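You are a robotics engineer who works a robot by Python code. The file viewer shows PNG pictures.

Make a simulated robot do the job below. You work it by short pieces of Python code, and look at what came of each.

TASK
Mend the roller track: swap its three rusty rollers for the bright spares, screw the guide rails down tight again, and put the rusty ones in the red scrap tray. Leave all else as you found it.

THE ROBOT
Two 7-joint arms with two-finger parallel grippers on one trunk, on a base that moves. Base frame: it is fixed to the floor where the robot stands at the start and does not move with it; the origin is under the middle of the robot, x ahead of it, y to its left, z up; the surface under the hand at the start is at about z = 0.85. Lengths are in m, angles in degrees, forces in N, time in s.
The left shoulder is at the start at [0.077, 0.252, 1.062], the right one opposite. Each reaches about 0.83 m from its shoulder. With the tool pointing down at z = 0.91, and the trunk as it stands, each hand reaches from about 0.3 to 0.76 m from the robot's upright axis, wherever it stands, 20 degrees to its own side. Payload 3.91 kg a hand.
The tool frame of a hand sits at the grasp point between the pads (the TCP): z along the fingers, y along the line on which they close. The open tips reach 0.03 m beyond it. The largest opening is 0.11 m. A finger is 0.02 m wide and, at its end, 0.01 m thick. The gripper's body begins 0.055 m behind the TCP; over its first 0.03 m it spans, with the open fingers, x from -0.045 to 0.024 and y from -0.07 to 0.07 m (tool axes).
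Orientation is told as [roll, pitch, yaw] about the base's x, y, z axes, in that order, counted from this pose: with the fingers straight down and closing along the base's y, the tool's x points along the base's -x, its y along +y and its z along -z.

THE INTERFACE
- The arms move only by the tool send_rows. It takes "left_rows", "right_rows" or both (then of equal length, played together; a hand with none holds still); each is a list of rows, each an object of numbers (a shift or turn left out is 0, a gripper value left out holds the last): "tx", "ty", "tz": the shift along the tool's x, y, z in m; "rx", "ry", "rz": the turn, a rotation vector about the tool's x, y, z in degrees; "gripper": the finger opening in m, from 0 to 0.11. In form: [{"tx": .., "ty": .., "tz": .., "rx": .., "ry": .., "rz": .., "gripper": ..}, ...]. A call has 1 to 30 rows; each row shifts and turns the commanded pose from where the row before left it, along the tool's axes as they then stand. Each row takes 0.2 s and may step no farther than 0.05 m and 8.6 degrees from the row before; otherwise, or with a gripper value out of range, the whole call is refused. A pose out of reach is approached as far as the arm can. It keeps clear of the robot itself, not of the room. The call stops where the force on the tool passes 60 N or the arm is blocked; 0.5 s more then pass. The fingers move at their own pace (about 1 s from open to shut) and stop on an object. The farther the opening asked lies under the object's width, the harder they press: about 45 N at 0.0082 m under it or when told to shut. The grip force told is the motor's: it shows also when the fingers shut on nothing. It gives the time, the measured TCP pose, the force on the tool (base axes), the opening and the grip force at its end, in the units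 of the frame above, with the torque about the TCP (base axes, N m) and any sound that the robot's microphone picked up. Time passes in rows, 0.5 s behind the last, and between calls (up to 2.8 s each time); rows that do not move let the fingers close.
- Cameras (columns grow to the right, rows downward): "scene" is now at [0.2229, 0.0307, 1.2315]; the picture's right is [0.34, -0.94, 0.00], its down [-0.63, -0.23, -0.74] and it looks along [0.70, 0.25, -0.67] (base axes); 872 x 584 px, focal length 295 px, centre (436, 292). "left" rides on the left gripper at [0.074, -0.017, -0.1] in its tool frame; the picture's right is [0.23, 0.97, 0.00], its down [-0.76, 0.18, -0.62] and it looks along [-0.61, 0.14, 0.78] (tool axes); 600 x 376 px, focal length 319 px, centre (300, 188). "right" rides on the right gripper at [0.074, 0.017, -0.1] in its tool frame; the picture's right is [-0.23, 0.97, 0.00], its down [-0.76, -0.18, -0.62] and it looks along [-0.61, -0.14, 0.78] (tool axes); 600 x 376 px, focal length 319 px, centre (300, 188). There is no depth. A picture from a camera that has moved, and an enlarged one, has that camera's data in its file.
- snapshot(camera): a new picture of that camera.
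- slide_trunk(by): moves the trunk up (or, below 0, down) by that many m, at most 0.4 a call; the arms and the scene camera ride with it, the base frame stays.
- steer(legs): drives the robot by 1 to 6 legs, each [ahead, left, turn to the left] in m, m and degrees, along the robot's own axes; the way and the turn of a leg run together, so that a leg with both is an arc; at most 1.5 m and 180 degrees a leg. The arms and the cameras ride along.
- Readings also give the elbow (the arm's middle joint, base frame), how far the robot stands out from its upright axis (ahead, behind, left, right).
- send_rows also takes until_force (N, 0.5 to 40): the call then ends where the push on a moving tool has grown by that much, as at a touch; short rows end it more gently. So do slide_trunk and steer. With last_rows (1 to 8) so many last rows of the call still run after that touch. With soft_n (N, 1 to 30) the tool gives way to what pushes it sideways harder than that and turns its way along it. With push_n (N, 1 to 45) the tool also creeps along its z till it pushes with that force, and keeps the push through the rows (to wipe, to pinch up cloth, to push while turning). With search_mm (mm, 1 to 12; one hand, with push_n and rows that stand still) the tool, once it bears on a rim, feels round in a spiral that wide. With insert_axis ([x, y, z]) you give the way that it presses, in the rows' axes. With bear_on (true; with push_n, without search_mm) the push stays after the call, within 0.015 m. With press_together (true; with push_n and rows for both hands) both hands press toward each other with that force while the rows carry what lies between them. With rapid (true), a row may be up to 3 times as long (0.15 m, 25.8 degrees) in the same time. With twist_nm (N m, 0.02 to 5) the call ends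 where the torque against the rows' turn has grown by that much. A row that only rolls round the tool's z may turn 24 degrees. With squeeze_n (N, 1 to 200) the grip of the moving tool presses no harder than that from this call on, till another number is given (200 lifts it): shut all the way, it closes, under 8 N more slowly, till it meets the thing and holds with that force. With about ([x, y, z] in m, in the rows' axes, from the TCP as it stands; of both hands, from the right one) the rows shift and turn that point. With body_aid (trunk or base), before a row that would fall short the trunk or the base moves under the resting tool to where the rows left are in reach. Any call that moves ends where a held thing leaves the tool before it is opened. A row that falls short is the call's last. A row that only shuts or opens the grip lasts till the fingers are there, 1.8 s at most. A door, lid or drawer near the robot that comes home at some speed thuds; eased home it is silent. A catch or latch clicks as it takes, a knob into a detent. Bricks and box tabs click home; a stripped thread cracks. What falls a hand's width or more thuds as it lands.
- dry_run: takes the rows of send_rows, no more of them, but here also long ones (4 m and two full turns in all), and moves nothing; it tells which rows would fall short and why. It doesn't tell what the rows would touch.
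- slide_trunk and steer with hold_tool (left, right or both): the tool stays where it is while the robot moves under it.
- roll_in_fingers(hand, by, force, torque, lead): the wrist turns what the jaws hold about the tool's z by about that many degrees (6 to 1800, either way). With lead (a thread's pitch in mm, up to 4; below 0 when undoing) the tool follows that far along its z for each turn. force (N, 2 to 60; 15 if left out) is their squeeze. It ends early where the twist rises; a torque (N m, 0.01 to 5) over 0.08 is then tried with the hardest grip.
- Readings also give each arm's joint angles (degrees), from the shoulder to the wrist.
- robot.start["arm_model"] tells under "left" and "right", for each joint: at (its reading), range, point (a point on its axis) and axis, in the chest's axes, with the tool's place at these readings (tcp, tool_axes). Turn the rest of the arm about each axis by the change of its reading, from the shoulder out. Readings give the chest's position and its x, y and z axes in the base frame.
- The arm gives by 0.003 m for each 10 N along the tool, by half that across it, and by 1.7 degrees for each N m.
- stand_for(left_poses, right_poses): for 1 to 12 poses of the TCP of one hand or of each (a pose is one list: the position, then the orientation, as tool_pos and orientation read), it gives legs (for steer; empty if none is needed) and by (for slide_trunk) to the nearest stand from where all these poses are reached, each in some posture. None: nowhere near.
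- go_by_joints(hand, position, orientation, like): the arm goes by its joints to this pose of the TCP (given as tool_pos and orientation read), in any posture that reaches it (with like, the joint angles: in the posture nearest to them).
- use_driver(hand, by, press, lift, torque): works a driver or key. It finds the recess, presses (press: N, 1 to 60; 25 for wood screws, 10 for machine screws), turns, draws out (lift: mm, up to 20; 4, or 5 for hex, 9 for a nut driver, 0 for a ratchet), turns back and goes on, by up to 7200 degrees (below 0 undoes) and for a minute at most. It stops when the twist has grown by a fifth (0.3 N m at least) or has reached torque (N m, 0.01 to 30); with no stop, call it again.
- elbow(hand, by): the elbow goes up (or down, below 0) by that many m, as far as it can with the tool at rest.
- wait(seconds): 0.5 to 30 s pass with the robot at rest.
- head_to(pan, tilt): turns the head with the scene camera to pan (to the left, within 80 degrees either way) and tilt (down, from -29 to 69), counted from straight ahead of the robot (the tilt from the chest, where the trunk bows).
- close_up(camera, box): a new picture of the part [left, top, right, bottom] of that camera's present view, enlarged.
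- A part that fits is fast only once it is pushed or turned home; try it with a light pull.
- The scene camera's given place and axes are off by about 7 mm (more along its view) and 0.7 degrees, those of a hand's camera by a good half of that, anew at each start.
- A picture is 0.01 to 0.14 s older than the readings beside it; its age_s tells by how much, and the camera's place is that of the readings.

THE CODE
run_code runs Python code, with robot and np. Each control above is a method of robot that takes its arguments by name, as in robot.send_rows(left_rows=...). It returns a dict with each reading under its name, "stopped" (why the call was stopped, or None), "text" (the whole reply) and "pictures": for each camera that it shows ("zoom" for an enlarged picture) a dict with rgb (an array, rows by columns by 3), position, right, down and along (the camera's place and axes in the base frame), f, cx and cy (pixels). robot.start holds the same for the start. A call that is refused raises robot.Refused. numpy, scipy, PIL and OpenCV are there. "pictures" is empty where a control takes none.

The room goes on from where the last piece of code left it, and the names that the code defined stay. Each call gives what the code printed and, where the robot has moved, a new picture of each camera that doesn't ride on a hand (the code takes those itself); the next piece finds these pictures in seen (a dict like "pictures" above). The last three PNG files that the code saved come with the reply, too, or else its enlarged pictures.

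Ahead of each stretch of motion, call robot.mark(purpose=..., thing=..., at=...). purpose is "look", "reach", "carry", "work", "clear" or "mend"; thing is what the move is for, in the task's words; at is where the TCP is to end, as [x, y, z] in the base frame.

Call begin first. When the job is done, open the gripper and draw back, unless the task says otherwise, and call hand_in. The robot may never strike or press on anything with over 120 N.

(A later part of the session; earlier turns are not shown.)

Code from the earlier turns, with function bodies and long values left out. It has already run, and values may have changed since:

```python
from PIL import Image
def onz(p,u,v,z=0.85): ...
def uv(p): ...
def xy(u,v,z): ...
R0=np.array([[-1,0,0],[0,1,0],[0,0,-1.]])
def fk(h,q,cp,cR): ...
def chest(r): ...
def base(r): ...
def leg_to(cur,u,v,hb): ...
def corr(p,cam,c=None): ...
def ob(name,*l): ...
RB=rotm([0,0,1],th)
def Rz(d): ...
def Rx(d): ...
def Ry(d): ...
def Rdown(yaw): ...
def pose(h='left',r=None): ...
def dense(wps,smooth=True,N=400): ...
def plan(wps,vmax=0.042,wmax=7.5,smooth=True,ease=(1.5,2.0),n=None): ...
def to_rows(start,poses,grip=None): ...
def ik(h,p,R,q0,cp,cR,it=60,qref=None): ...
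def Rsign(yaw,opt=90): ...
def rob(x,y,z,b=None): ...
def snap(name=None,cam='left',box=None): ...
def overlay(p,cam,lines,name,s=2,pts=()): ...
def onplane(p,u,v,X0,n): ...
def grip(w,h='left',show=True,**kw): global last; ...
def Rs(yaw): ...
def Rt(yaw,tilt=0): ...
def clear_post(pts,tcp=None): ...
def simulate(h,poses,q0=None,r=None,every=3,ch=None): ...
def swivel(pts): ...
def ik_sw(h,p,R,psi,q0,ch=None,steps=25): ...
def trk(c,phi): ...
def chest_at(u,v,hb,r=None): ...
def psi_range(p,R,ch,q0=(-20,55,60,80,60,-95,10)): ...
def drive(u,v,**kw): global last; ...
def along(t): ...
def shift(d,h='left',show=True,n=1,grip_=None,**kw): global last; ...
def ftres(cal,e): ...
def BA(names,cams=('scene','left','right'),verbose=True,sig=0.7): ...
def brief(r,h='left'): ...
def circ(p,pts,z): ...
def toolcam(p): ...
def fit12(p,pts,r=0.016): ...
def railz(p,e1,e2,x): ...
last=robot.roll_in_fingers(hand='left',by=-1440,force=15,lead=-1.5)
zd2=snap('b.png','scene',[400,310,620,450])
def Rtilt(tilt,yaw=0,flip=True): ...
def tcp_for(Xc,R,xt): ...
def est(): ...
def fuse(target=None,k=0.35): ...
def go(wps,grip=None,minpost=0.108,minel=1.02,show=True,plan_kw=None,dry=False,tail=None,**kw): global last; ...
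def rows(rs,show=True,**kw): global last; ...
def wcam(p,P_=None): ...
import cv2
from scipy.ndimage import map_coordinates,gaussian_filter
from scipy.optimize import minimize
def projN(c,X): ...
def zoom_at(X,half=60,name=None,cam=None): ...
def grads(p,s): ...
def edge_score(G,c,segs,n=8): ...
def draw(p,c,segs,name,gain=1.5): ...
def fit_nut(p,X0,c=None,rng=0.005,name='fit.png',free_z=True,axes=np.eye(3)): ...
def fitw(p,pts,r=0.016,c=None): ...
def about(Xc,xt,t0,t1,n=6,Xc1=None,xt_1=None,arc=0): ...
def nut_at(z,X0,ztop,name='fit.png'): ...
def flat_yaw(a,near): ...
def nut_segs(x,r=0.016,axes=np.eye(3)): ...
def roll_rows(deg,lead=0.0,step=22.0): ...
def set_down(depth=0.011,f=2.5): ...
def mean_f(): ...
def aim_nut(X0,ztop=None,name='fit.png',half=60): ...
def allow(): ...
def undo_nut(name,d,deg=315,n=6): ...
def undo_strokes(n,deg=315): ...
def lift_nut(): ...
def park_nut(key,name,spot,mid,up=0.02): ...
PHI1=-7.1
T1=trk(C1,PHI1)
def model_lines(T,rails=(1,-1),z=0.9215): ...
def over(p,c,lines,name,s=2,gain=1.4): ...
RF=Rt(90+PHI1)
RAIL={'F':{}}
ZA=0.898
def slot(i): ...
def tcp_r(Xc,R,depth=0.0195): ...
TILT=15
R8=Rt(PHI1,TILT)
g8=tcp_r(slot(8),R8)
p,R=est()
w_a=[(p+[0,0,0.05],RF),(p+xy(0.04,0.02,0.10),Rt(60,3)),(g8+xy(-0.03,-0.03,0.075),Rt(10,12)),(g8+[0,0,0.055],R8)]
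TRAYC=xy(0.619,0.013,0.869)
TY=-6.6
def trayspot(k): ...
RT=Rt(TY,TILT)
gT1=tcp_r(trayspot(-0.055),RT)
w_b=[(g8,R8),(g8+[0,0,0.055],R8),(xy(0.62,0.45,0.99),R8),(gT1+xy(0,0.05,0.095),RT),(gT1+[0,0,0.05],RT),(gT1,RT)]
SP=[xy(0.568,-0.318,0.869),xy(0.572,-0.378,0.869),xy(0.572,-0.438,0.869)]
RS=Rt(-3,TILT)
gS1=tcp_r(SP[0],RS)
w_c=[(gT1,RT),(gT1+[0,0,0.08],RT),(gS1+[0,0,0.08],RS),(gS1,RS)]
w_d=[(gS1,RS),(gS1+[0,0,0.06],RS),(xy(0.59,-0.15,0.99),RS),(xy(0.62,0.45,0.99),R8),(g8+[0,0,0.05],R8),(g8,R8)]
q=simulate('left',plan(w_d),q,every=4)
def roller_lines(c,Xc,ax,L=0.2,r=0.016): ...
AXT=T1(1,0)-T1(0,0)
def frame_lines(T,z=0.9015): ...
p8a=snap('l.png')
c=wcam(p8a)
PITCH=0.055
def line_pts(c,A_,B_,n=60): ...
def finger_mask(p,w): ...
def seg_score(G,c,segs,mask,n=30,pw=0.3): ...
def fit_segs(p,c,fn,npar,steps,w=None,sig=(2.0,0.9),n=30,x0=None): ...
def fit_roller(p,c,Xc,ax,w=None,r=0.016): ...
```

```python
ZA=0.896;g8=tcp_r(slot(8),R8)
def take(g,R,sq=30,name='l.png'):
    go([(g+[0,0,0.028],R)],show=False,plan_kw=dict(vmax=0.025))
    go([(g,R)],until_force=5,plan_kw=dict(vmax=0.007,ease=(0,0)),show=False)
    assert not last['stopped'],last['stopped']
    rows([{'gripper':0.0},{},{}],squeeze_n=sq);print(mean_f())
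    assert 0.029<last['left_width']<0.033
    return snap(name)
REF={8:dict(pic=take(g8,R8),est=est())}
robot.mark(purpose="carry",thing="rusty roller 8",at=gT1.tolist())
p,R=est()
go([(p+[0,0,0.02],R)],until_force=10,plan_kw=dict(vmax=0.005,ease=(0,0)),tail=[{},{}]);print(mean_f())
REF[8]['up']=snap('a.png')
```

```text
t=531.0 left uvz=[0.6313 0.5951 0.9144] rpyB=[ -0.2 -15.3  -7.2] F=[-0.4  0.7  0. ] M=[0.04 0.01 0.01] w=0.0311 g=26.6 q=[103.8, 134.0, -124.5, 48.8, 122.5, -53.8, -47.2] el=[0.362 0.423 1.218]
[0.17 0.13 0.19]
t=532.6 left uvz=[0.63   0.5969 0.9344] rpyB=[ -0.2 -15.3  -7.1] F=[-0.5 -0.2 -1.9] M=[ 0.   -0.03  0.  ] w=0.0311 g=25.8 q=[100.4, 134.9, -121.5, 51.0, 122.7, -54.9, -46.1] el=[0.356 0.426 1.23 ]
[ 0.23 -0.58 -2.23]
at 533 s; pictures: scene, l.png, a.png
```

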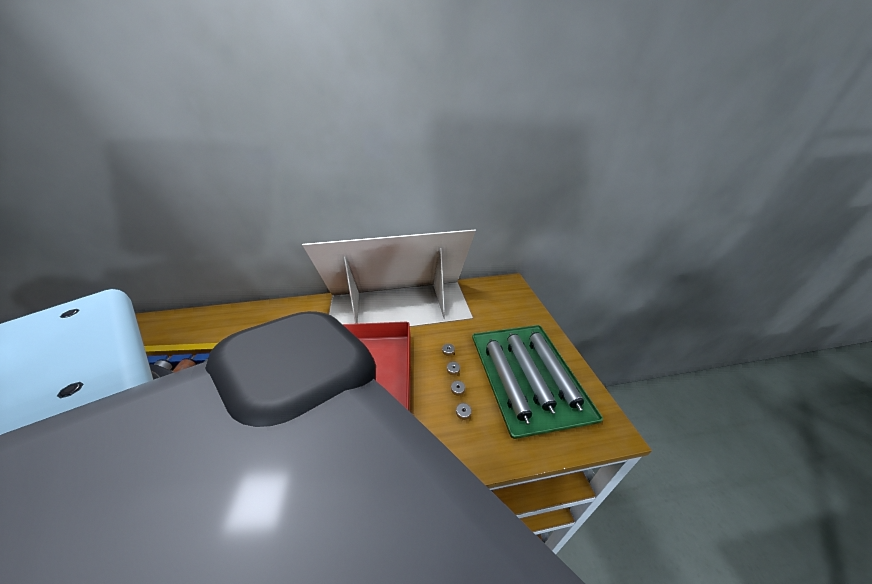

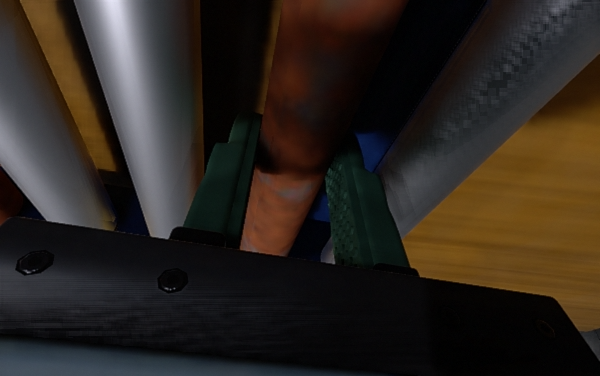

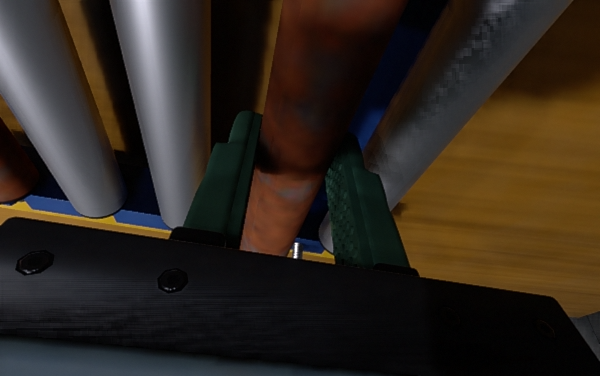

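```python
TRAYC=xy(0.62,0.014,0.870);TY=-7.0;RT=Rt(TY,TILT)
def to_tray(k,name,R=None):
    R=RT if R is None else R
    g=tcp_r(trayspot(k),R);p,R_=est()
    robot.mark(purpose="carry",thing=name,at=g.tolist())
    top=np.r_[p[:2],0.972];far=np.linalg.norm((g-p)[:2])
    wp=[(top,R_),(np.r_[p[:2]+(g-p)[:2]*0.07/far,0.988],R_),(np.r_[g[:2]-(g-p)[:2]*0.05/far,0.982],R),(g+[0,0,0.055],R),(g+[0,0,0.008],R)]
    go(wp,dry=True)
    assert not last['stopped']
    return set_down(0.014,f=3)
print(to_tray(-0.048,"rusty roller 8"))
ptr=snap('l.png')
```

```text
t=536.9 left uvz=[ 0.6082 -0.0312  0.8953] rpyB=[  0.  -15.   -6.9] F=[ 0.5  0.5 -2.7] M=[-0.03 -0.03  0.  ] w=0.0311 g=25.4 q=[37.1, 83.9, -58.1, 122.6, 51.6, -68.7, 95.6] el=[0.565 0.255 1.205]
t=538.2 left uvz=[ 0.6103 -0.0323  0.8903] rpyB=[  0.  -15.   -6.9] F=[-0.5  1.2 -2.2] M=[ 0.    0.01 -0.01] w=0.0311 g=25.8 q=[36.8, 83.4, -58.3, 122.0, 51.0, -68.3, 95.6] el=[0.566 0.255 1.202]
    ["stopped in row 4 (left hand): the force on the tool changed by as much as was asked; the commanded pose now lies on the row's line, as far along as the tool got"]
True
at 538 s; pictures: scene, l.png
```

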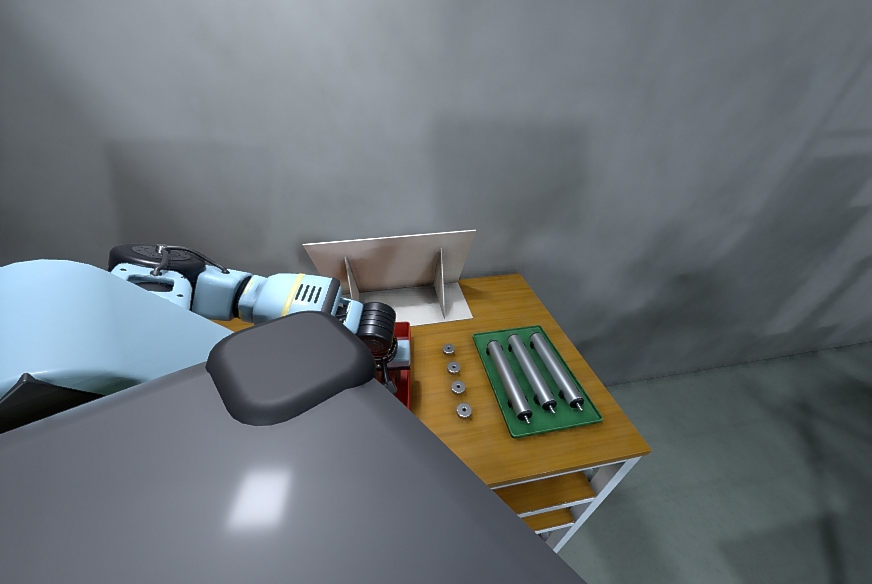

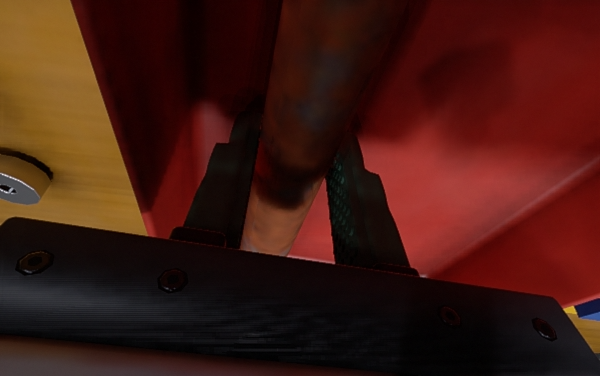

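```python
cs=corr(zd2,'scene');SP=[];SPY=[]
for a,b_ in (((508,464),(361,133)),((607,422),(439,110)),((717,412),(526,104))):
    A_,B_=onz(cs,*a,0.8695),onz(cs,*b_,0.8695);d=uv(B_)-uv(A_)
    SP.append((A_+B_)/2);SPY.append(np.degrees(np.arctan2(d[1],d[0])));print(uv(SP[-1]),np.linalg.norm(d),SPY[-1])
def release(name,w=0.041):
    robot.mark(purpose="clear",thing=name,at=(est()[0]+[0,0,0.07]).tolist())
    rows([dict(tz=0.0007),{'gripper':w},{}],show=False)
release("rusty roller 8")
def to_spare(j,tilt):
    R=Rt(SPY[j],tilt);g=tcp_r(SP[j],R);p,R_=est()
    robot.mark(purpose="reach",thing="spare roller",at=g.tolist())
    wp=[(np.r_[p[:2],0.945],R_),(np.r_[p[:2]+(g-p)[:2]*0.2,0.97],R_),(np.r_[p[:2]+(g-p)[:2]*0.85,0.96],R),(g+[0,0,0.05],R)]
    simulate('left',plan([est()]+wp+[(g,R)]),every=5)
    go(wp,grip=0.044,dry=True)
to_spare(0,TILT)
psp=snap('l.png');c=wcam(psp)
axj=lambda j:RB@Rz(SPY[j])@np.array([1.,0,0])
over(psp,c,sum([roller_lines(c,SP[j],axj(j)) for j in range(3)],[]),'a.png')
for j in range(3): print(fit_roller(psp,c,SP[j],axj(j)))
```

```text
[ 0.5648 -0.305   0.8695] 0.23494143273617207 -0.6260097855177913
[ 0.5763 -0.3649  0.8695] 0.23363124412660655 -0.290205341713717
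[ 0.5709 -0.425   0.8695] 0.2334263090051442 -0.548563388466682
0 [ 0.61  -0.032  0.907] [ 38.  85. -57. 123.  53. -69.  95.] err 0.000 elbow [0.56 0.26 1.21] post 0.429 0.429
5 [ 0.581 -0.193  0.967] [  56.   55.  -53.  113.   53. -101.   98.] err 0.000 elbow [0.58 0.11 1.12] post 0.566 0.533
10 [ 0.56  -0.305  0.888] [ 59.  33. -60.  87.  42. -95.  98.] err 0.000 elbow [0.53 0.   1.07] post 0.658 0.537
min post elbow 0.422 link 0.422, min elbow z 1.07, max err 0.0000
t=541.5 left uvz=[ 0.5596 -0.3054  0.9379] rpyB=[ -0.  -15.1  -0.6] F=[0.4 0.  1.1] M=[-0.01  0.   -0.01] w=0.0438 g=0.1 q=[63.0, 34.4, -58.3, 91.4, 45.3, -101.0, 98.4] el=[0.546 0.002 1.09 ]
[0.0016 0.3453 0.0012]
[ 0.0008 -0.0791  0.0013]
[0.0009 0.0686 0.001 ]
at 542 s; pictures: scene, l.png, a.png
```

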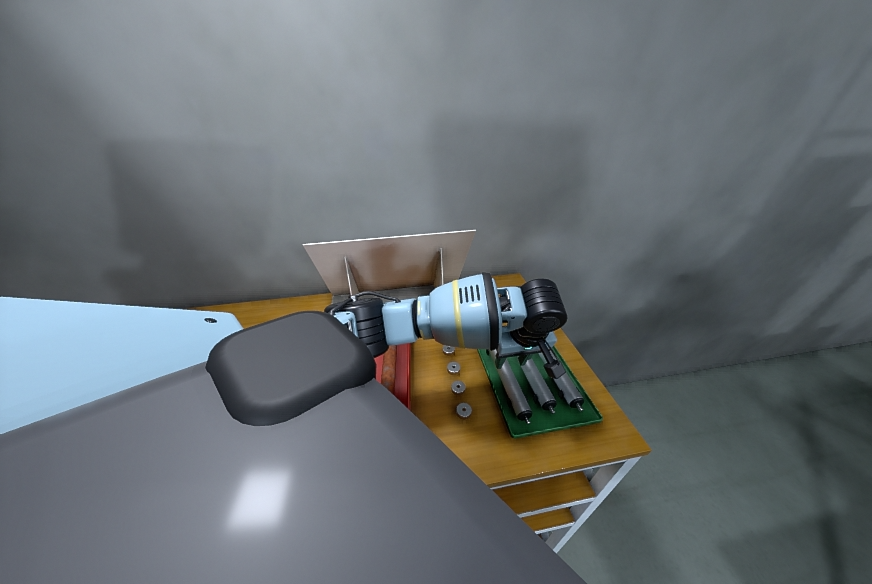

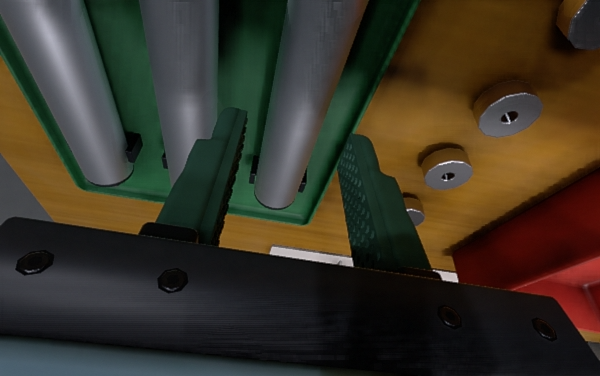

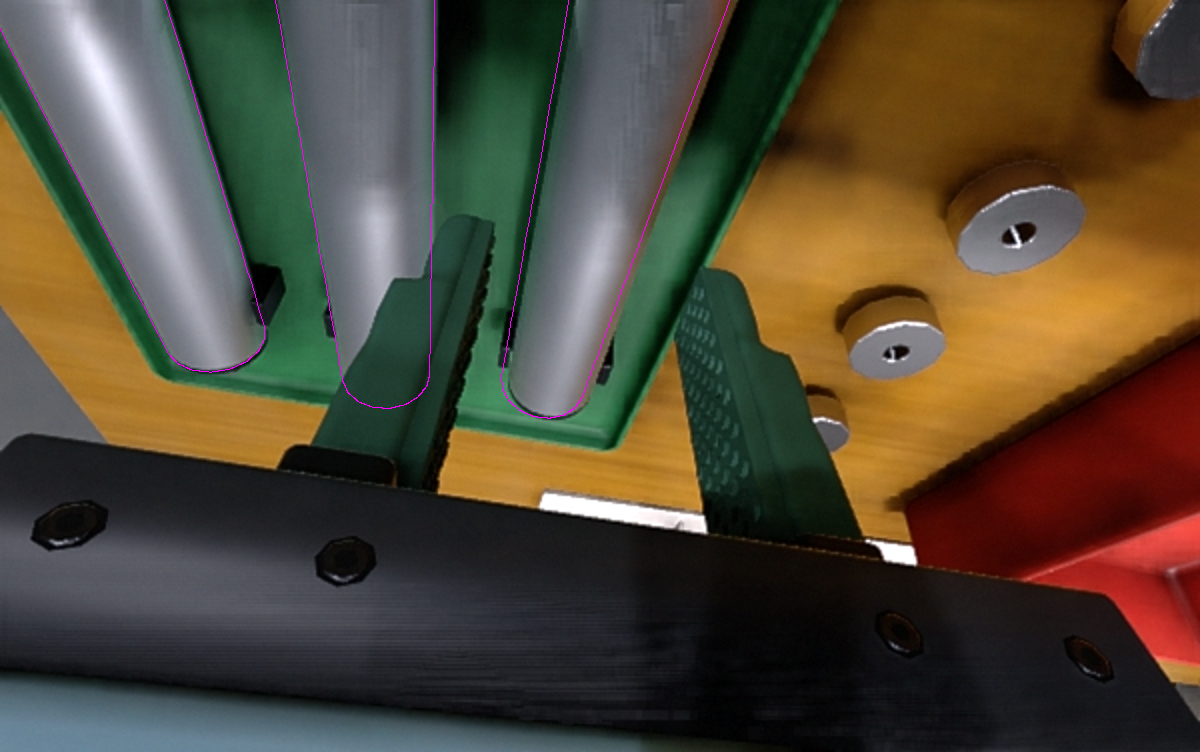

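```python
def fit_end(p,c,Xc,ax,w=None):
    fn=lambda x:roller_lines(c,Xc+ax*x[0],ax)[2:10][1:-1]
    G=grads(p,0.9);mask=np.zeros(p['rgb'].shape[:2],bool)
    xs=np.arange(-0.008,0.0081,0.0005);sc=[seg_score(G,c,fn([x]),mask,4,0.5)[0].mean() for x in xs]
    return xs,np.array(sc)
x=fit_roller(psp,c,SP[0],axj(0));lat=np.cross([0,0,1.],axj(0))
SP0=SP[0]+lat*x[0]+[0,0,x[2]];ax0=Rz(x[1])@axj(0)
zs=zoom_at(SP0+ax0*0.1,50);cz=wcam(zs);over(zs,cz,roller_lines(cz,SP0,ax0),'a.png',s=1)
xs,sc=fit_end(zs,cz,SP0,ax0);print(np.c_[xs*1000,np.round(sc*1000)].T)
print(uv(SP0))
```

```text
[[ -8.   -7.5  -7.   -6.5  -6.   -5.5  -5.   -4.5  -4.   -3.5  -3.   -2.5
   -2.   -1.5  -1.   -0.5   0.    0.5   1.    1.5   2.    2.5   3.    3.5
    4.    4.5   5.    5.5   6.    6.5   7.    7.5   8. ]
 [  7.    7.    8.    7.    7.   14.   50.  333.  546.  135.   31.   29.
  134.  473.  321.   69.   24.   14.   17.   19.   21.   21.   23.   26.
   27.   31.   31.   35.   38.   33.   28.   31.   26. ]]
[ 0.5648 -0.3034  0.8707]
at 542 s; pictures: a.png
```

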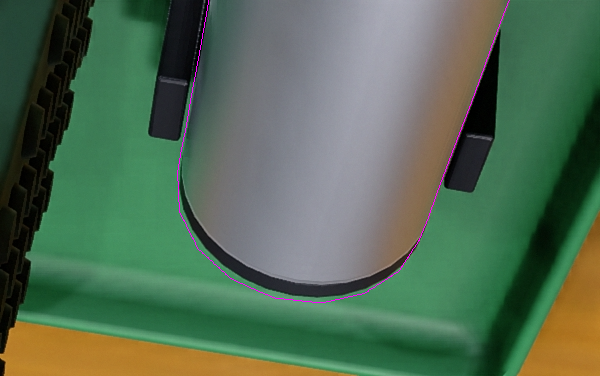

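```python
SP0=SP0-ax0*0.001;yaw0=SPY[0]+x[1]
RS=Rt(yaw0,TILT);gS=tcp_r(SP0,RS,0.0200)
pk_=take(gS,RS,name=None)
def to_slot(i,R,depth=0.0200):
    g=tcp_r(slot(i),R,depth);p,R_=est()
    robot.mark(purpose="carry",thing="spare roller",at=g.tolist())
    go([(p+[0,0,0.025],R_)],plan_kw=dict(vmax=0.01,ease=(0,0)),show=False)
    assert not last['stopped']
    far=np.linalg.norm((g-p)[:2])
    wp=[(np.r_[p[:2]+(g-p)[:2]*0.03/far,0.95],R_),(np.r_[p[:2]+(g-p)[:2]*0.17/far,0.985],R_),(np.r_[g[:2]-(g-p)[:2]*0.06/far,0.985],R),(g+[0,0,0.05],R),(g+[0,0,0.022],R)]
    go(wp,dry=True,tail=[{},{}]);print(mean_f(),last['left_moment'])
    assert not last['stopped']
    return g
g=to_slot(8,R8)
pin=snap('l.png');c=wcam(pin)
over(pin,c,sum([roller_lines(c,slot(i),AXT) for i in (6,7,9)],[])+roller_lines(c,slot(8)+[0,0,0.022],AXT)+frame_lines(T1),'a.png')
for i in (6,7,9): print(i,fit_roller(pin,c,slot(i),AXT))
print('held',fit_roller(pin,c,slot(8)+[0,0,0.022],AXT))
```

```text
t=545.0 left uvz=[ 0.5583 -0.3052  0.8902] rpyB=[ -0.1 -15.   -0.7] F=[-0.3  0.7  0.7] M=[-0.01 -0.01  0.  ] w=0.0307 g=26.5 q=[60.0, 33.6, -60.9, 87.6, 43.0, -94.9, 98.5] el=[0.536 0.    1.078]
[0.05 0.31 0.01]
t=551.6 left uvz=[0.6319 0.5946 0.938 ] rpyB=[  0.  -14.8  -7. ] F=[-0.2  0.  -1.9] M=[-0.   -0.01 -0.02] w=0.0307 g=26.0 q=[4.2, 88.6, -147.8, 52.8, 90.0, 69.3, 82.2] el=[0.526 0.316 1.232]
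[ 0.14  0.25 -2.37] [0.0, -0.01, -0.02]
6 [ 0.0013 -0.3476 -0.0018]
7 [ 0.0012 -0.2701 -0.0016]
9 [ 0.001   0.3842 -0.0023]
held [-0.0003  0.5345 -0.0008]
at 552 s; pictures: scene, l.png, a.png
```

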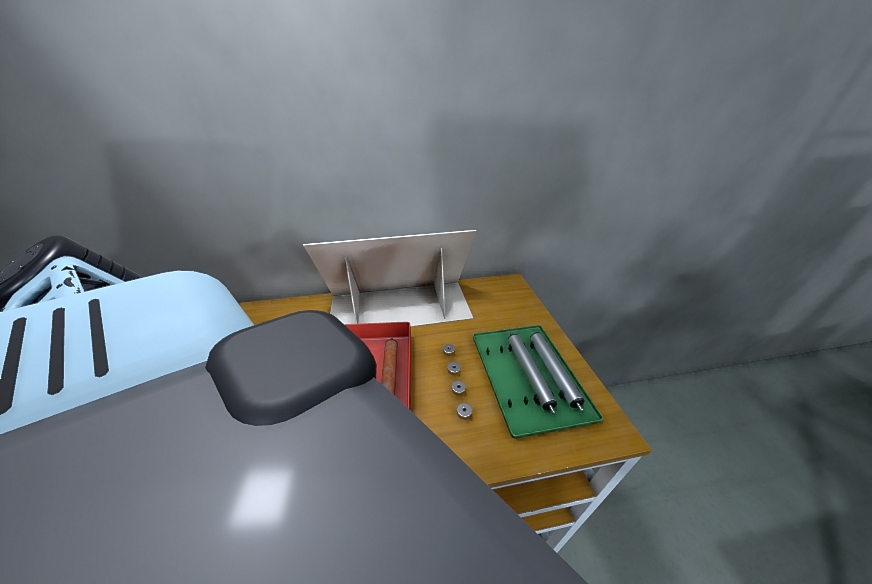

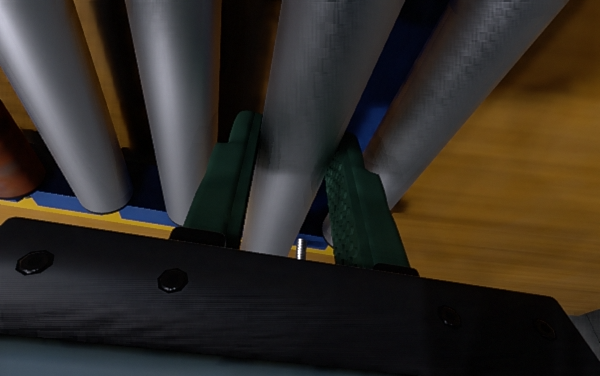

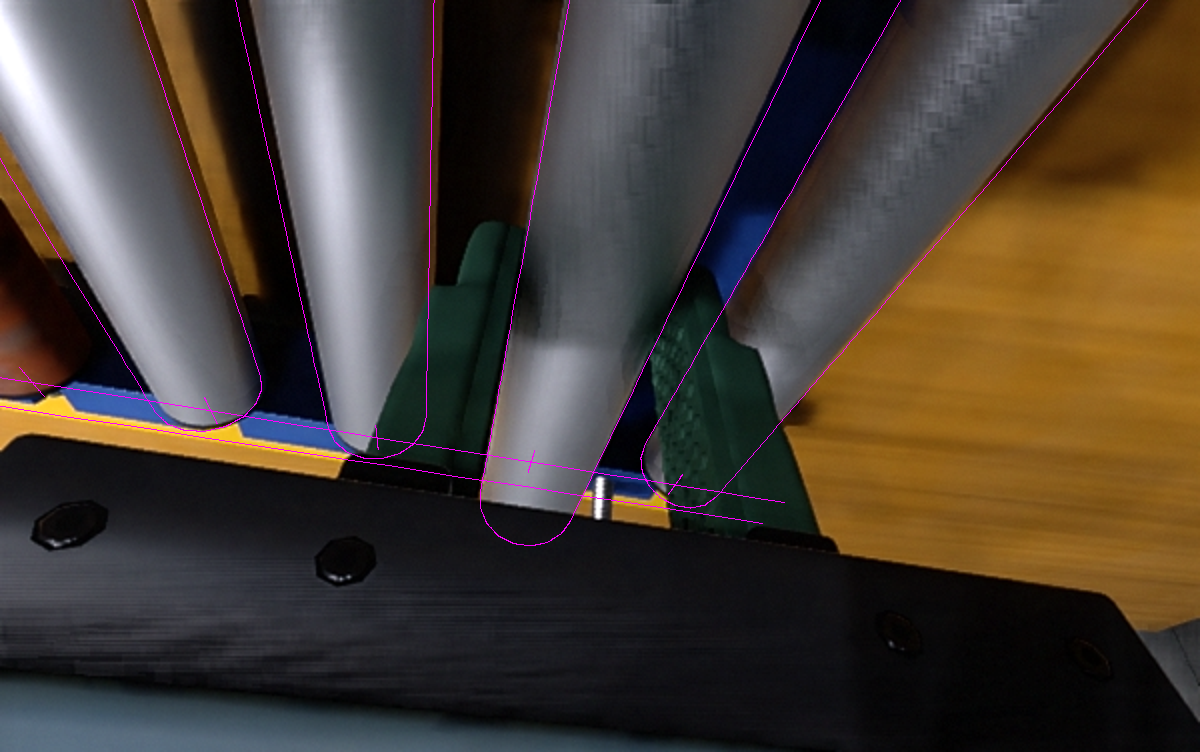

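```python
LAT=np.cross([0,0,1.],AXT)
def seat(g,R,dl=0.0,da=0.0):
    g=g+LAT*dl+AXT*da
    go([(g+[0,0,0.014],R),(g-[0,0,0.005],R)],until_force=6,plan_kw=dict(vmax=0.003,ease=(0,0),smooth=False))
    p,_=est();print('above aim by',round(p[2]-g[2],4))
seat(g,R8,0.0013)
pin=snap('l.png');c=wcam(pin)
for i in (6,7,8,9): print(i,fit_roller(pin,c,slot(i),AXT))
Image.fromarray(np.vstack([REF[8]['pic']['rgb'],pin['rgb']])).save('a.png')
```

```text
t=553.9 left uvz=[0.6299 0.5962 0.9199] rpyB=[  0.2 -14.7  -7.1] F=[ 0.1 -1.4 -2.9] M=[-0.06 -0.04 -0.01] w=0.0307 g=26.2 q=[1.0, 84.9, -147.7, 49.9, 93.8, 69.5, 82.9] el=[0.523 0.319 1.21 ]
    ["stopped in row 9 (left hand): the force on the tool changed by as much as was asked; the commanded pose now lies on the row's line, as far along as the tool got"]
above aim by 0.0046
6 [-0.0002 -0.1288 -0.0009]
7 [-0.0005 -0.17   -0.0009]
8 [0.0004 0.3092 0.0039]
9 [-0.0007  0.2571 -0.0014]
at 554 s; pictures: scene, l.png, a.png
```

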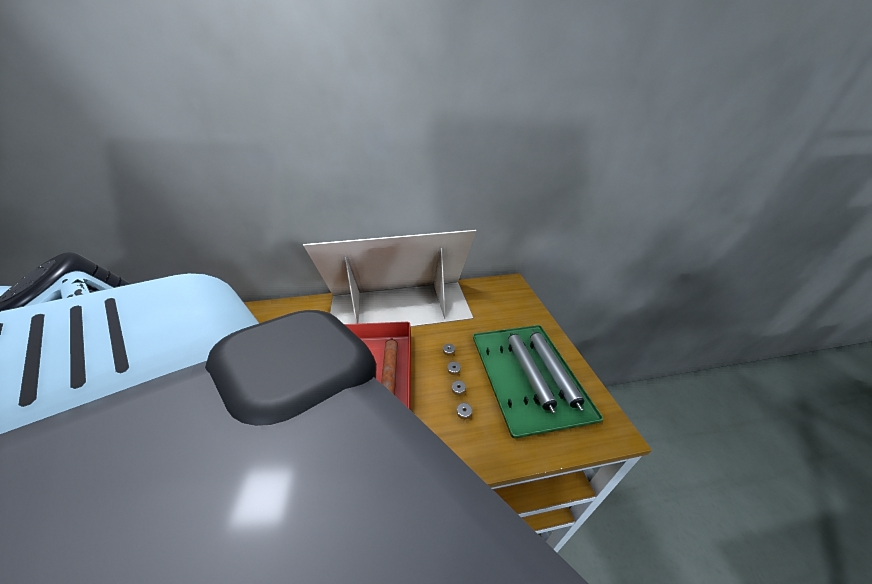

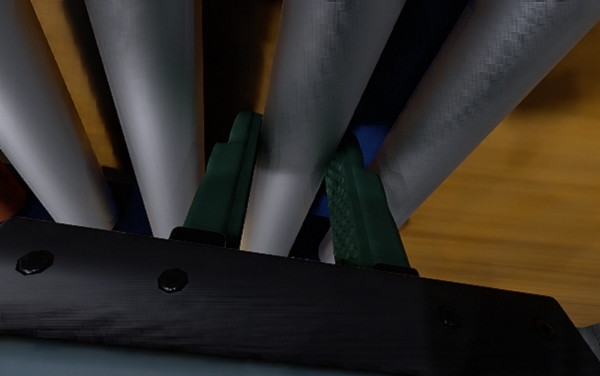

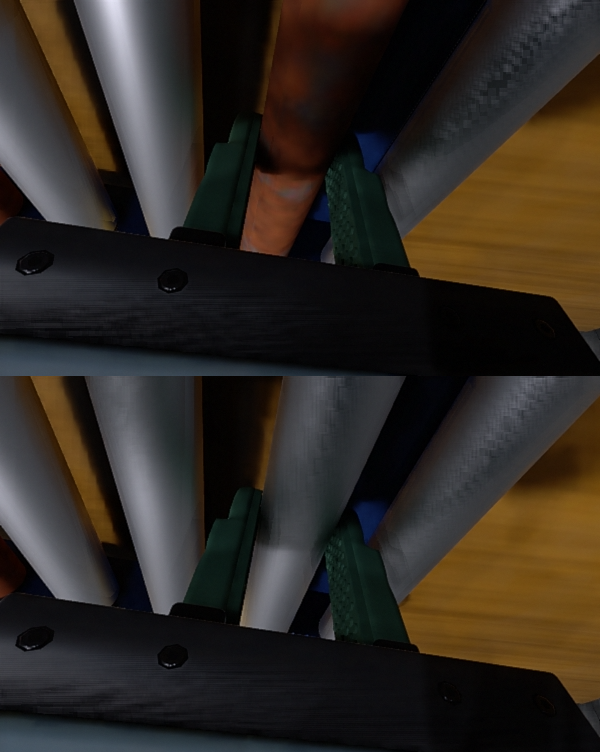

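```python
p,R=est()
go([(p-LAT*0.001-[0,0,0.001],Rz(-0.25)@R),(p-LAT*0.001-[0,0,0.009],Rz(-0.25)@R)],until_force=7,plan_kw=dict(vmax=0.002,ease=(0,0),smooth=False))
pin=snap('l.png');c=wcam(pin)
for i in (6,7,8,9): print(i,fit_roller(pin,c,slot(i),AXT))
```

```text
t=555.6 left uvz=[0.6304 0.5969 0.9155] rpyB=[  0.2 -14.8  -7.2] F=[-0.4 -2.2  0.2] M=[-0.03 -0.02  0.04] w=0.0307 g=26.2 q=[1.2, 84.4, -147.6, 49.5, 93.7, 68.6, 83.1] el=[0.523 0.322 1.211]
    ["stopped in row 5 (left hand): the force on the tool changed by as much as was asked; the commanded pose now lies on the row's line, as far along as the tool got"]
6 [ 0.001  -0.2831 -0.0006]
7 [ 0.0011 -0.2129 -0.0001]
8 [ 0.0011  0.2305 -0.0007]
9 [ 0.0011  0.1046 -0.0015]
at 556 s; pictures: scene, l.png
```

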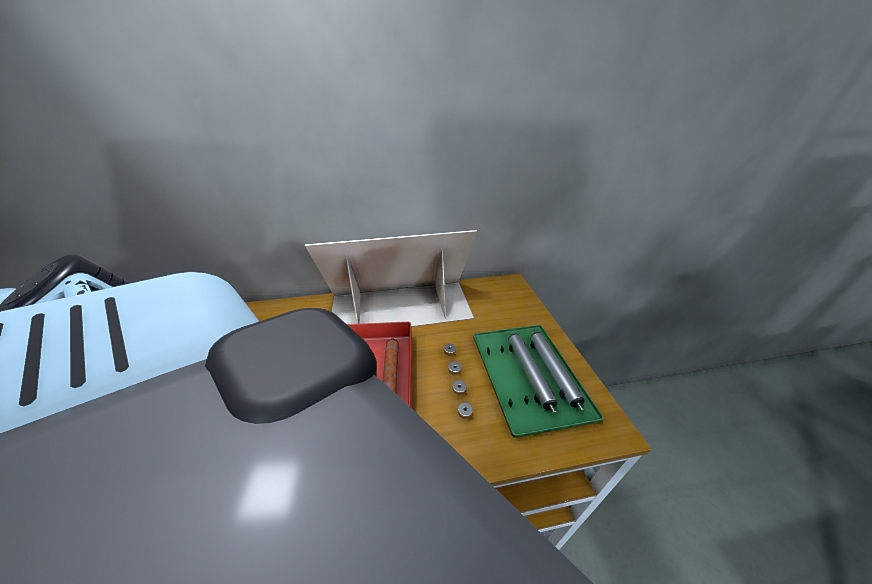

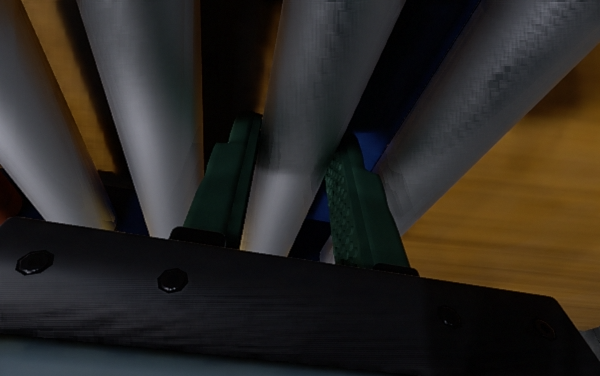

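```python
robot.mark(purpose="clear",thing="spare roller",at=(est()[0]+[0,0,0.06]).tolist())
rows([{'gripper':0.042},{}],show=False)
R5=Rt(PHI1,TILT);g5=tcp_r(slot(5),R5,0.02)
robot.mark(purpose="reach",thing="rusty roller 5",at=g5.tolist())
p,R=est()
wp=[(p+[0,0,0.042],R),(p+(g5-p)*0.25+[0,0,0.06],R5),(p+(g5-p)*0.85+[0,0,0.06],R5),(g5+[0,0,0.05],R5)]
simulate('left',plan([est()]+wp+[(g5,R5)]),every=2)
go(wp,dry=True,plan_kw=dict(vmax=0.035))
p5a=snap('l.png');c=wcam(p5a)
over(p5a,c,sum([roller_lines(c,slot(i),AXT) for i in range(2,10)],[]),'a.png')
for i in (4,5,6,7,8): print(i,fit_roller(p5a,c,slot(i),AXT))
```

```text
0 [0.63  0.597 0.933] [   2.   87. -147.   52.   91.   69.   82.] err 0.000 elbow [0.53 0.32 1.22] post 0.358 0.218
2 [0.624 0.546 0.975] [  22.  112. -131.   74.   57.   47.   81.] err 0.000 elbow [0.51 0.32 1.35] post 0.347 0.225
4 [0.614 0.465 0.975] [  16.  123. -115.   94.   55.   32.   77.] err 0.000 elbow [0.49 0.3  1.41] post 0.362 0.260
6 [0.61  0.432 0.929] [  23.  120. -114.   98.   60.   22.   70.] err 0.000 elbow [0.49 0.32 1.39] post 0.347 0.279
7 [0.61  0.432 0.915] [  25.  118. -115.   97.   62.   21.   68.] err 0.000 elbow [0.49 0.32 1.38] post 0.343 0.279
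min post elbow 0.343 link 0.218, min elbow z 1.22, max err 0.0002
t=558.4 left uvz=[0.6078 0.431  0.9673] rpyB=[  0.  -15.2  -7. ] F=[-0.5  0.6 -0.8] M=[-0.02 -0.01  0.01] w=0.0418 g=0.0 q=[-3.1, 121.1, -104.8, 101.3, 76.2, 38.1, 63.4] el=[0.531 0.253 1.394]
4 [0.0009 0.0731 0.0001]
5 [ 0.0005 -0.2195 -0.0029]
6 [ 0.0002 -0.0379 -0.0011]
7 [-0.0014  0.0327  0.0007]
8 [-0.0004  0.2065 -0.0005]
at 558 s; pictures: scene, l.png, a.png
```

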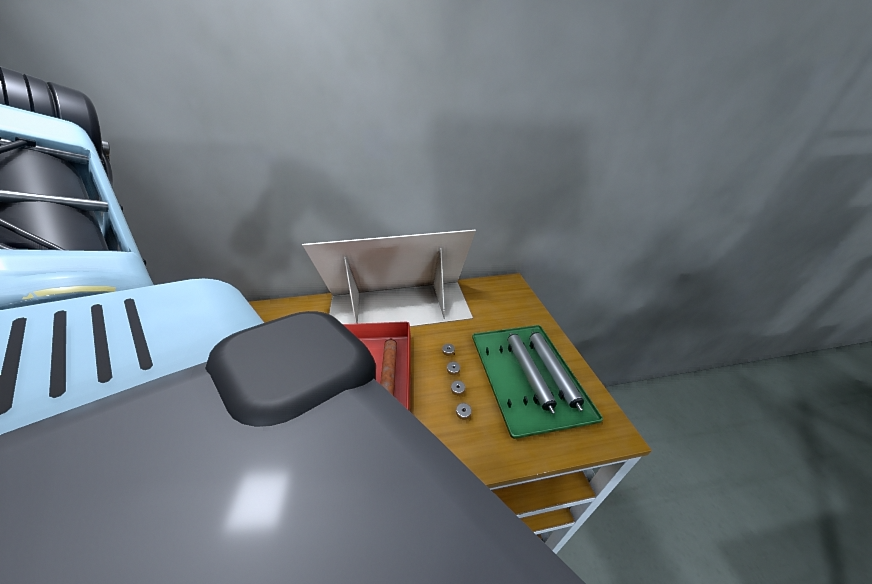

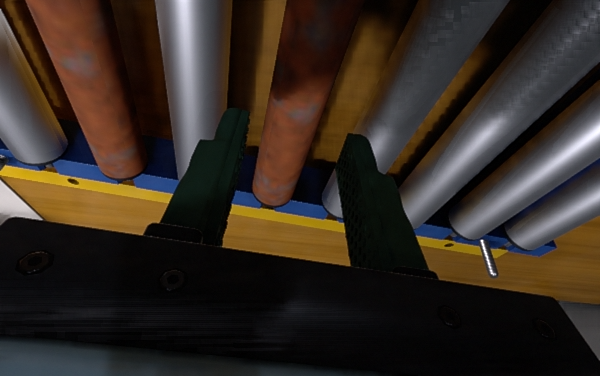

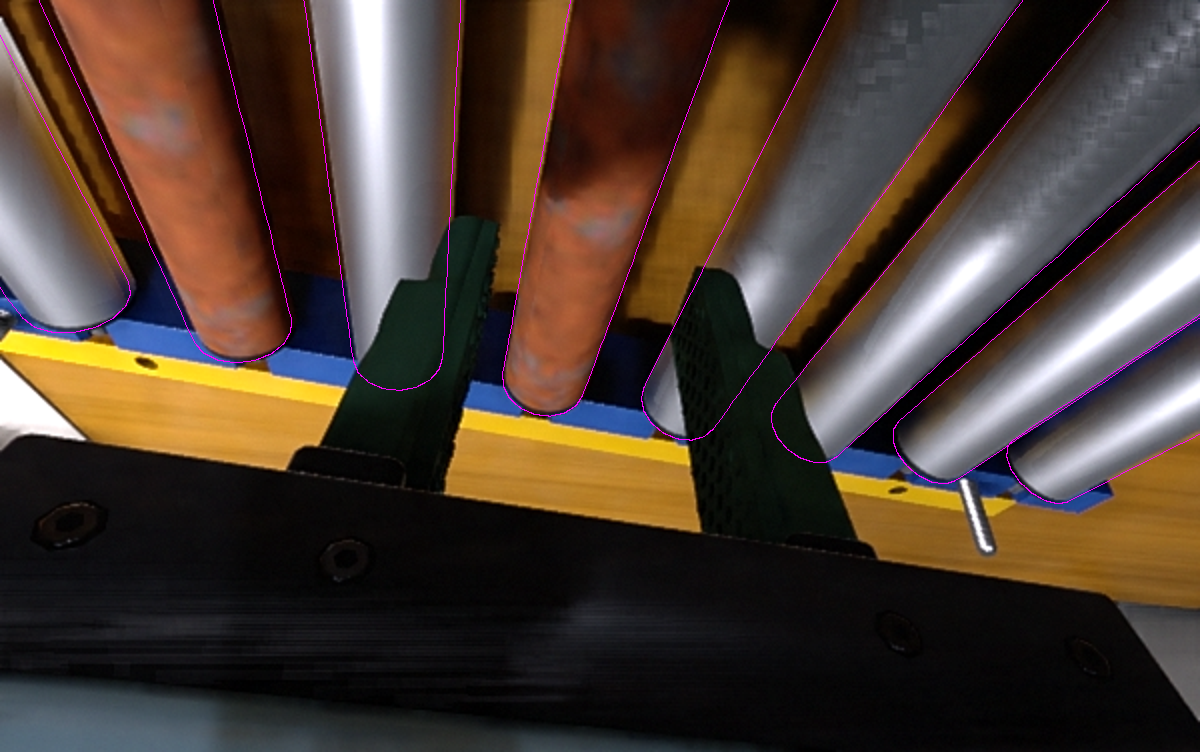

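```python
g5=g5+LAT*0.0005
REF[5]=dict(pic=take(g5,R5),est=est())
robot.mark(purpose="carry",thing="rusty roller 5",at=tcp_r(trayspot(0.002),RT).tolist())
p,R=est()
go([(p+[0,0,0.02],R)],until_force=10,plan_kw=dict(vmax=0.005,ease=(0,0)))
cs=corr(seen['scene'],'scene');print('first rusty roller',uv(onz(cs,391,343,0.871)),uv(onz(cs,387,385,0.871)),uv(trayspot(-0.048)))
g=tcp_r(trayspot(0.002),RT);p,R_=est()
q=simulate('left',plan([est(),(np.r_[p[:2],0.972],R_),(g+[0,0,0.09],RT),(g,RT),(g+[0,0,0.08],RT),(tcp_r(SP[1],RT)+[0,0,0.07],RT),(tcp_r(SP[1],RT),RT)],smooth=False),every=3)
```

```text
t=562.0 left uvz=[0.6097 0.4323 0.9141] rpyB=[ -0.1 -15.2  -7.5] F=[-1.2 -3.4 -1.1] M=[-0.06  0.03 -0.01] w=0.031 g=26.4 q=[-0.1, 113.6, -104.3, 97.1, 80.9, 34.4, 58.3] el=[0.539 0.274 1.358]
[-0.55 -1.63  0.17]
t=563.4 left uvz=[0.6084 0.4338 0.9346] rpyB=[ -0.2 -15.2  -7.5] F=[-0.3 -0.1 -3.3] M=[-0.01  0.02 -0.01] w=0.031 g=26.4 q=[-1.2, 116.5, -104.6, 98.7, 78.8, 36.0, 60.4] el=[0.536 0.267 1.372]
first rusty roller [ 0.718  -0.0462  0.871 ] [ 0.5898 -0.0297  0.871 ] [ 0.6142 -0.0336  0.87  ]
0 [0.609 0.433 0.952] [  -2.  119. -105.  100.   77.   37.   63.] err 0.000 elbow [0.53 0.26 1.38] post 0.416 0.277
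3 [0.611 0.331 0.974] [ -1. 131. -92. 117.  85.  23.  56.] err 0.000 elbow [0.52 0.23 1.44] post 0.439 0.359
6 [0.612 0.21  0.976] [-12. 138. -69. 130. 122.  17.  33.] err 0.000 elbow [0.53 0.16 1.46] post 0.505 0.467
9 [0.614 0.089 0.978] [-22. 147. -45. 134. 164.  14.  11.] err 0.001 elbow [0.53 0.08 1.47] post 0.578 0.539
12 [0.615 0.017 0.929] [-40. 147. -29. 128. 164.  18.  25.] err 0.034 elbow [0.56 0.03 1.41] post 0.641 0.539
15 [0.615 0.013 0.969] [-32. 147. -31. 131. 164.  13.  25.] err 0.049 elbow [0.54 0.05 1.44] post 0.617 0.539
18 [ 0.601 -0.108  0.965] [-39. 147. -16. 124. 164.   6.  46.] err 0.112 elbow [0.55 0.02 1.41] post 0.644 0.539
21 [ 0.587 -0.228  0.962] [-49. 147.  24. 106.  89. -44. 113.] err 0.000 elbow [ 0.56 -0.01  1.37] post 0.682 0.539
24 [ 0.573 -0.349  0.959] [-66. 147.  52.  83.  89. -62. 104.] err 0.057 elbow [ 0.57 -0.04  1.3 ] post 0.712 0.539
27 [ 0.571 -0.364  0.888] [-66. 147.  46.  78.  89. -53. 106.] err 0.137 elbow [ 0.57 -0.04  1.3 ] post 0.710 0.539
min post elbow 0.416 link 0.277, min elbow z 1.30, max err 0.1374
at 563 s; pictures: scene, l.png
```

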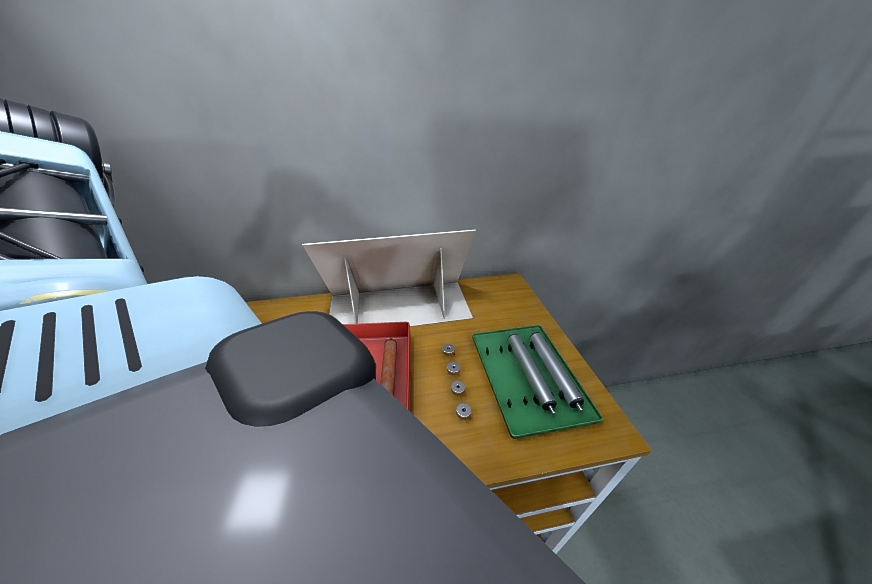

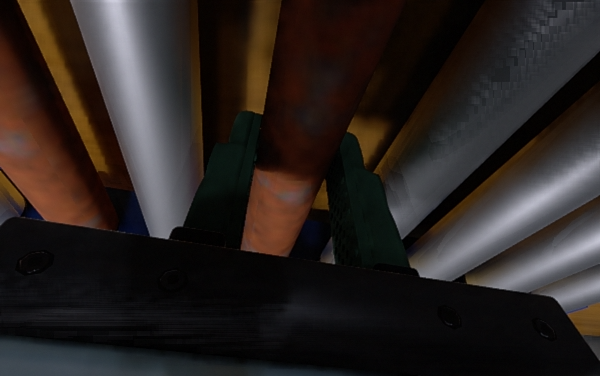

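```python
def tray_wps(k,R,p,R_):
    g=tcp_r(trayspot(k),R);far=np.linalg.norm((g-p)[:2])
    return [(np.r_[p[:2],0.972],R_),(np.r_[p[:2]+(g-p)[:2]*0.07/far,0.988],R_),(np.r_[g[:2]-(g-p)[:2]*0.05/far,0.982],R),(g+[0,0,0.055],R),(g+[0,0,0.008],R)]
wp=tray_wps(0.002,RT,*est())
print(robot.dry_run(left_rows=to_rows(est(),plan([est()]+wp)))['text'])
import itertools
for roll,tilt,du in itertools.product((-20,0,15,30),(0,15,30),(0,)):
    w=list(wp);mid=(wp[1][0]+wp[2][0])/2+xy(du,0,0.03)
    w.insert(2,(mid,RB@Rz(PHI1)@Rx(roll)@Ry(-tilt)@R0))
    q=simulate('left',plan([est()]+w),every=None);print(roll,tilt,np.round(q),np.round(simulate.m,3))
```

```text
every row is in reach
-20 0 [-47. 147. -26. 125. 164.  21.  26.] [0.416 0.277 1.377 0.037]
-20 15 [-47. 147. -26. 125. 164.  21.  26.] [0.416 0.277 1.377 0.037]
-20 30 [-47. 147. -26. 125. 164.  21.  26.] [0.412 0.277 1.377 0.037]
0 0 [-34. 127. -17. 125.  40. -29. 134.] [0.416 0.277 1.37  0.   ]
0 15 [-47. 147. -26. 125. 164.  21.  26.] [0.416 0.277 1.377 0.037]
0 30 [-47. 147. -26. 125. 164.  21.  26.] [0.416 0.277 1.377 0.037]
15 0 [-36. 131. -18. 125.  36. -27. 142.] [0.416 0.277 1.377 0.029]
15 15 [-47. 147. -26. 125. 164.  21.  26.] [0.416 0.277 1.377 0.037]
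15 30 [-47. 147. -26. 125. 164.  21.  26.] [0.416 0.277 1.377 0.037]
30 0 [-30. 120. -16. 125.  46. -35. 123.] [0.416 0.277 1.353 0.   ]
30 15 [-47. 147. -26. 125. 164.  21.  26.] [0.416 0.277 1.377 0.108]
30 30 [-47. 147. -26. 125. 164.  21.  26.] [0.416 0.277 1.377 0.085]
at 563 s; pictures: scene
```

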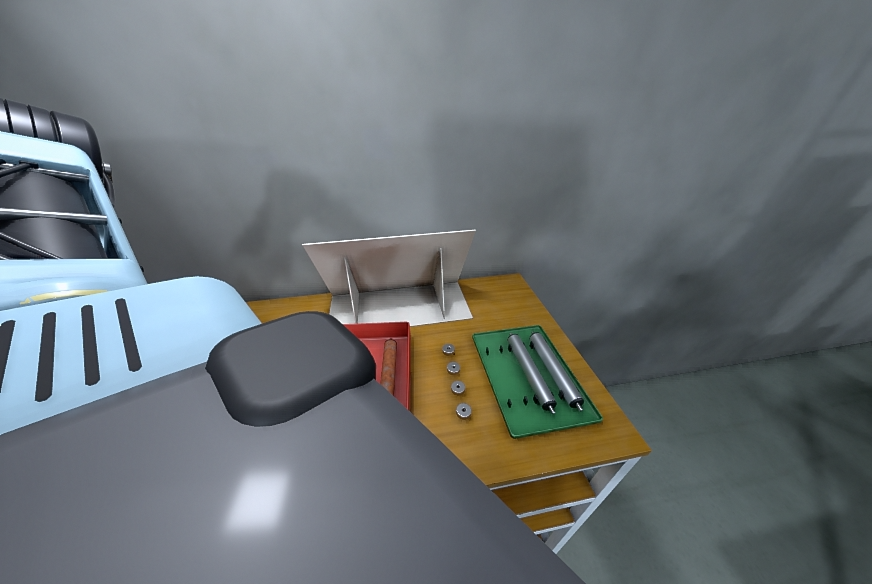

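```python
g=tcp_r(trayspot(0.002),RT);RS=Rt(SPY[1],TILT);gS=tcp_r(SP[1],RS)
chain=wp+[(g,RT),(g+[0,0,0.08],RT),(gS+[0,0,0.07],RS),(gS,RS)]
d=robot.dry_run(left_rows=to_rows(est(),chain))['text'];print(d)
def go(wps,grip=None,minpost=0.108,minel=1.02,show=True,plan_kw=None,dry=False,tail=None,model=True,**kw):
    global last
    st=est();poses=plan([st]+list(wps),**(plan_kw or {}))
    if model:
        simulate('left',poses,every=None);m=simulate.m
        assert m[0]>minpost and m[1]>minpost-0.02 and m[2]>minel and (m[3]<0.002 or dry), m
    rs=to_rows(st,poses,grip)+(tail or [])
    if dry:
        d=robot.dry_run(left_rows=rs[:30])['text'];assert 'every row is in reach' in d,d
    for i in range(0,len(rs),30):
        last=robot.send_rows(left_rows=rs[i:i+30],**kw)
        if last['stopped']: break
    fuse(poses[-1])
    if show: brief(last)
    return last
if 'every row' in d:
    go(wp[:-1],dry=True,plan_kw=dict(vmax=0.033))
    ptr=snap('l.png')
```

```text
every row is in reach
t=567.7 left uvz=[0.6146 0.0164 0.9427] rpyB=[ -0.2 -15.1  -7.3] F=[-0.4  0.5 -1.8] M=[0.01 0.02 0.  ] w=0.031 g=26.1 q=[33.6, 97.7, -56.1, 128.4, 58.1, -61.2, 93.2] el=[0.547 0.292 1.278]
at 568 s; pictures: scene, l.png
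```

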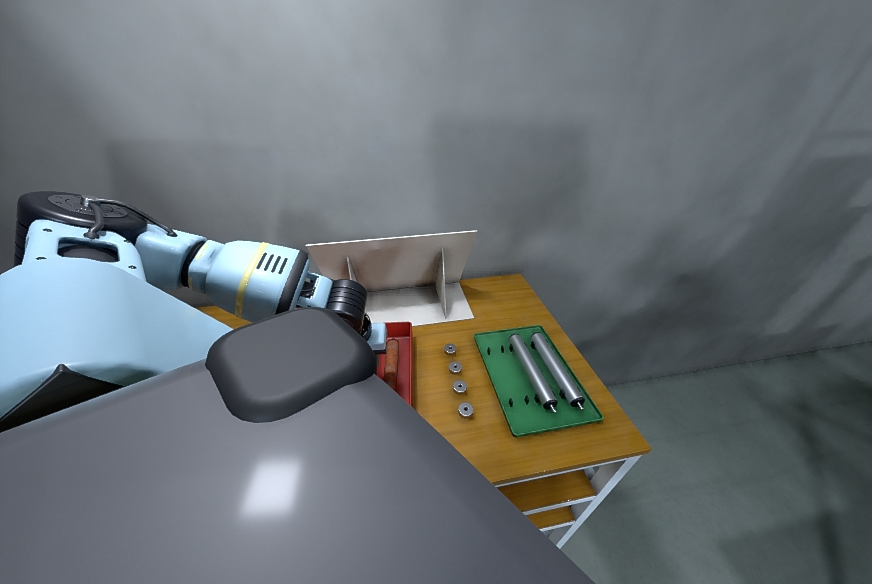

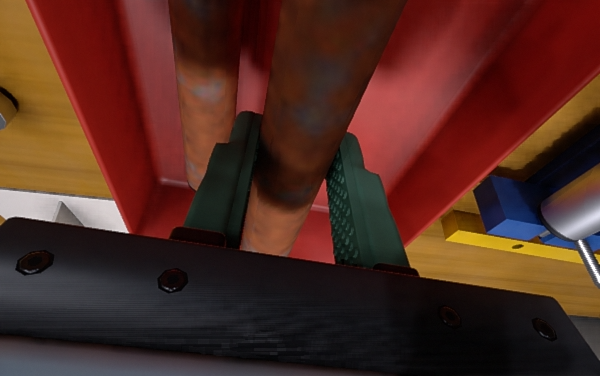

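```python
go([(g+[0,0,0.007],RT)],plan_kw=dict(vmax=0.025),show=False)
assert set_down(0.013,f=3)
release("rusty roller 5",0.040)
def aim_spare(j):
    psp=snap('l.png');c=wcam(psp);ax=axj(j);lat=np.cross([0,0,1.],ax)
    x=fit_roller(psp,c,SP[j]+lat*0.001+[0,0,0.001],ax);X=SP[j]+lat*(x[0]+0.001)+[0,0,x[2]+0.001];ax=Rz(x[1])@ax
    zs=zoom_at(X+ax*0.1,50);cz=wcam(zs);over(zs,cz,roller_lines(cz,X,ax),'a.png',s=1)
    xs,sc=fit_end(zs,cz,X,ax);pk=[(round(xs[i]*1000,1),round(sc[i]*1000)) for i in range(1,len(xs)-1) if sc[i]>=sc[i-1] and sc[i]>=sc[i+1] and sc[i]>0.1]
    print(x,uv(X),pk);return X,ax,SPY[j]+x[1],pk
to_spare(1,TILT)
X,ax,yawj,pk=aim_spare(1)
```

```text
t=570.2 left uvz=[0.6155 0.0173 0.8908] rpyB=[  0.3 -15.1  -6.9] F=[-1.1 -0.9 -2.1] M=[-0.03  0.05  0.02] w=0.031 g=26.6 q=[30.0, 91.4, -59.2, 123.2, 50.5, -59.0, 96.1] el=[0.553 0.278 1.244]
    ["stopped in row 5 (left hand): the force on the tool changed by as much as was asked; the commanded pose now lies on the row's line, as far along as the tool got"]
0 [0.616 0.017 0.907] [ 31.  93. -58. 125.  53. -60.  95.] err 0.000 elbow [0.55 0.28 1.26] post 0.402 0.402
5 [ 0.598 -0.138  0.969] [ 47.  64. -47. 118.  55. -96.  94.] err 0.000 elbow [0.57 0.17 1.14] post 0.510 0.500
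10 [ 0.575 -0.336  0.955] [  65.   29.  -55.   82.   43. -101.   93.] err 0.000 elbow [ 0.53 -0.03  1.1 ] post 0.689 0.534
13 [ 0.571 -0.365  0.888] [ 63.  22. -58.  68.  39. -91.  91.] err 0.000 elbow [ 0.5  -0.06  1.08] post 0.710 0.534
min post elbow 0.392 link 0.392, min elbow z 1.08, max err 0.0000
t=574.2 left uvz=[ 0.5695 -0.3662  0.9374] rpyB=[ -0.2 -14.9  -0.6] F=[-0.1  0.4  0.1] M=[-0.02  0.03  0.  ] w=0.0442 g=0.1 q=[66.9, 23.8, -58.1, 72.6, 42.1, -96.9, 91.5] el=[ 0.517 -0.056  1.103]
[0.0006 0.4317 0.0019] [ 0.5763 -0.3634  0.8724] [(np.float64(-5.0), 556), (np.float64(-2.0), 364), (np.float64(4.0), 107)]
at 574 s; pictures: scene, l.png, a.png
```

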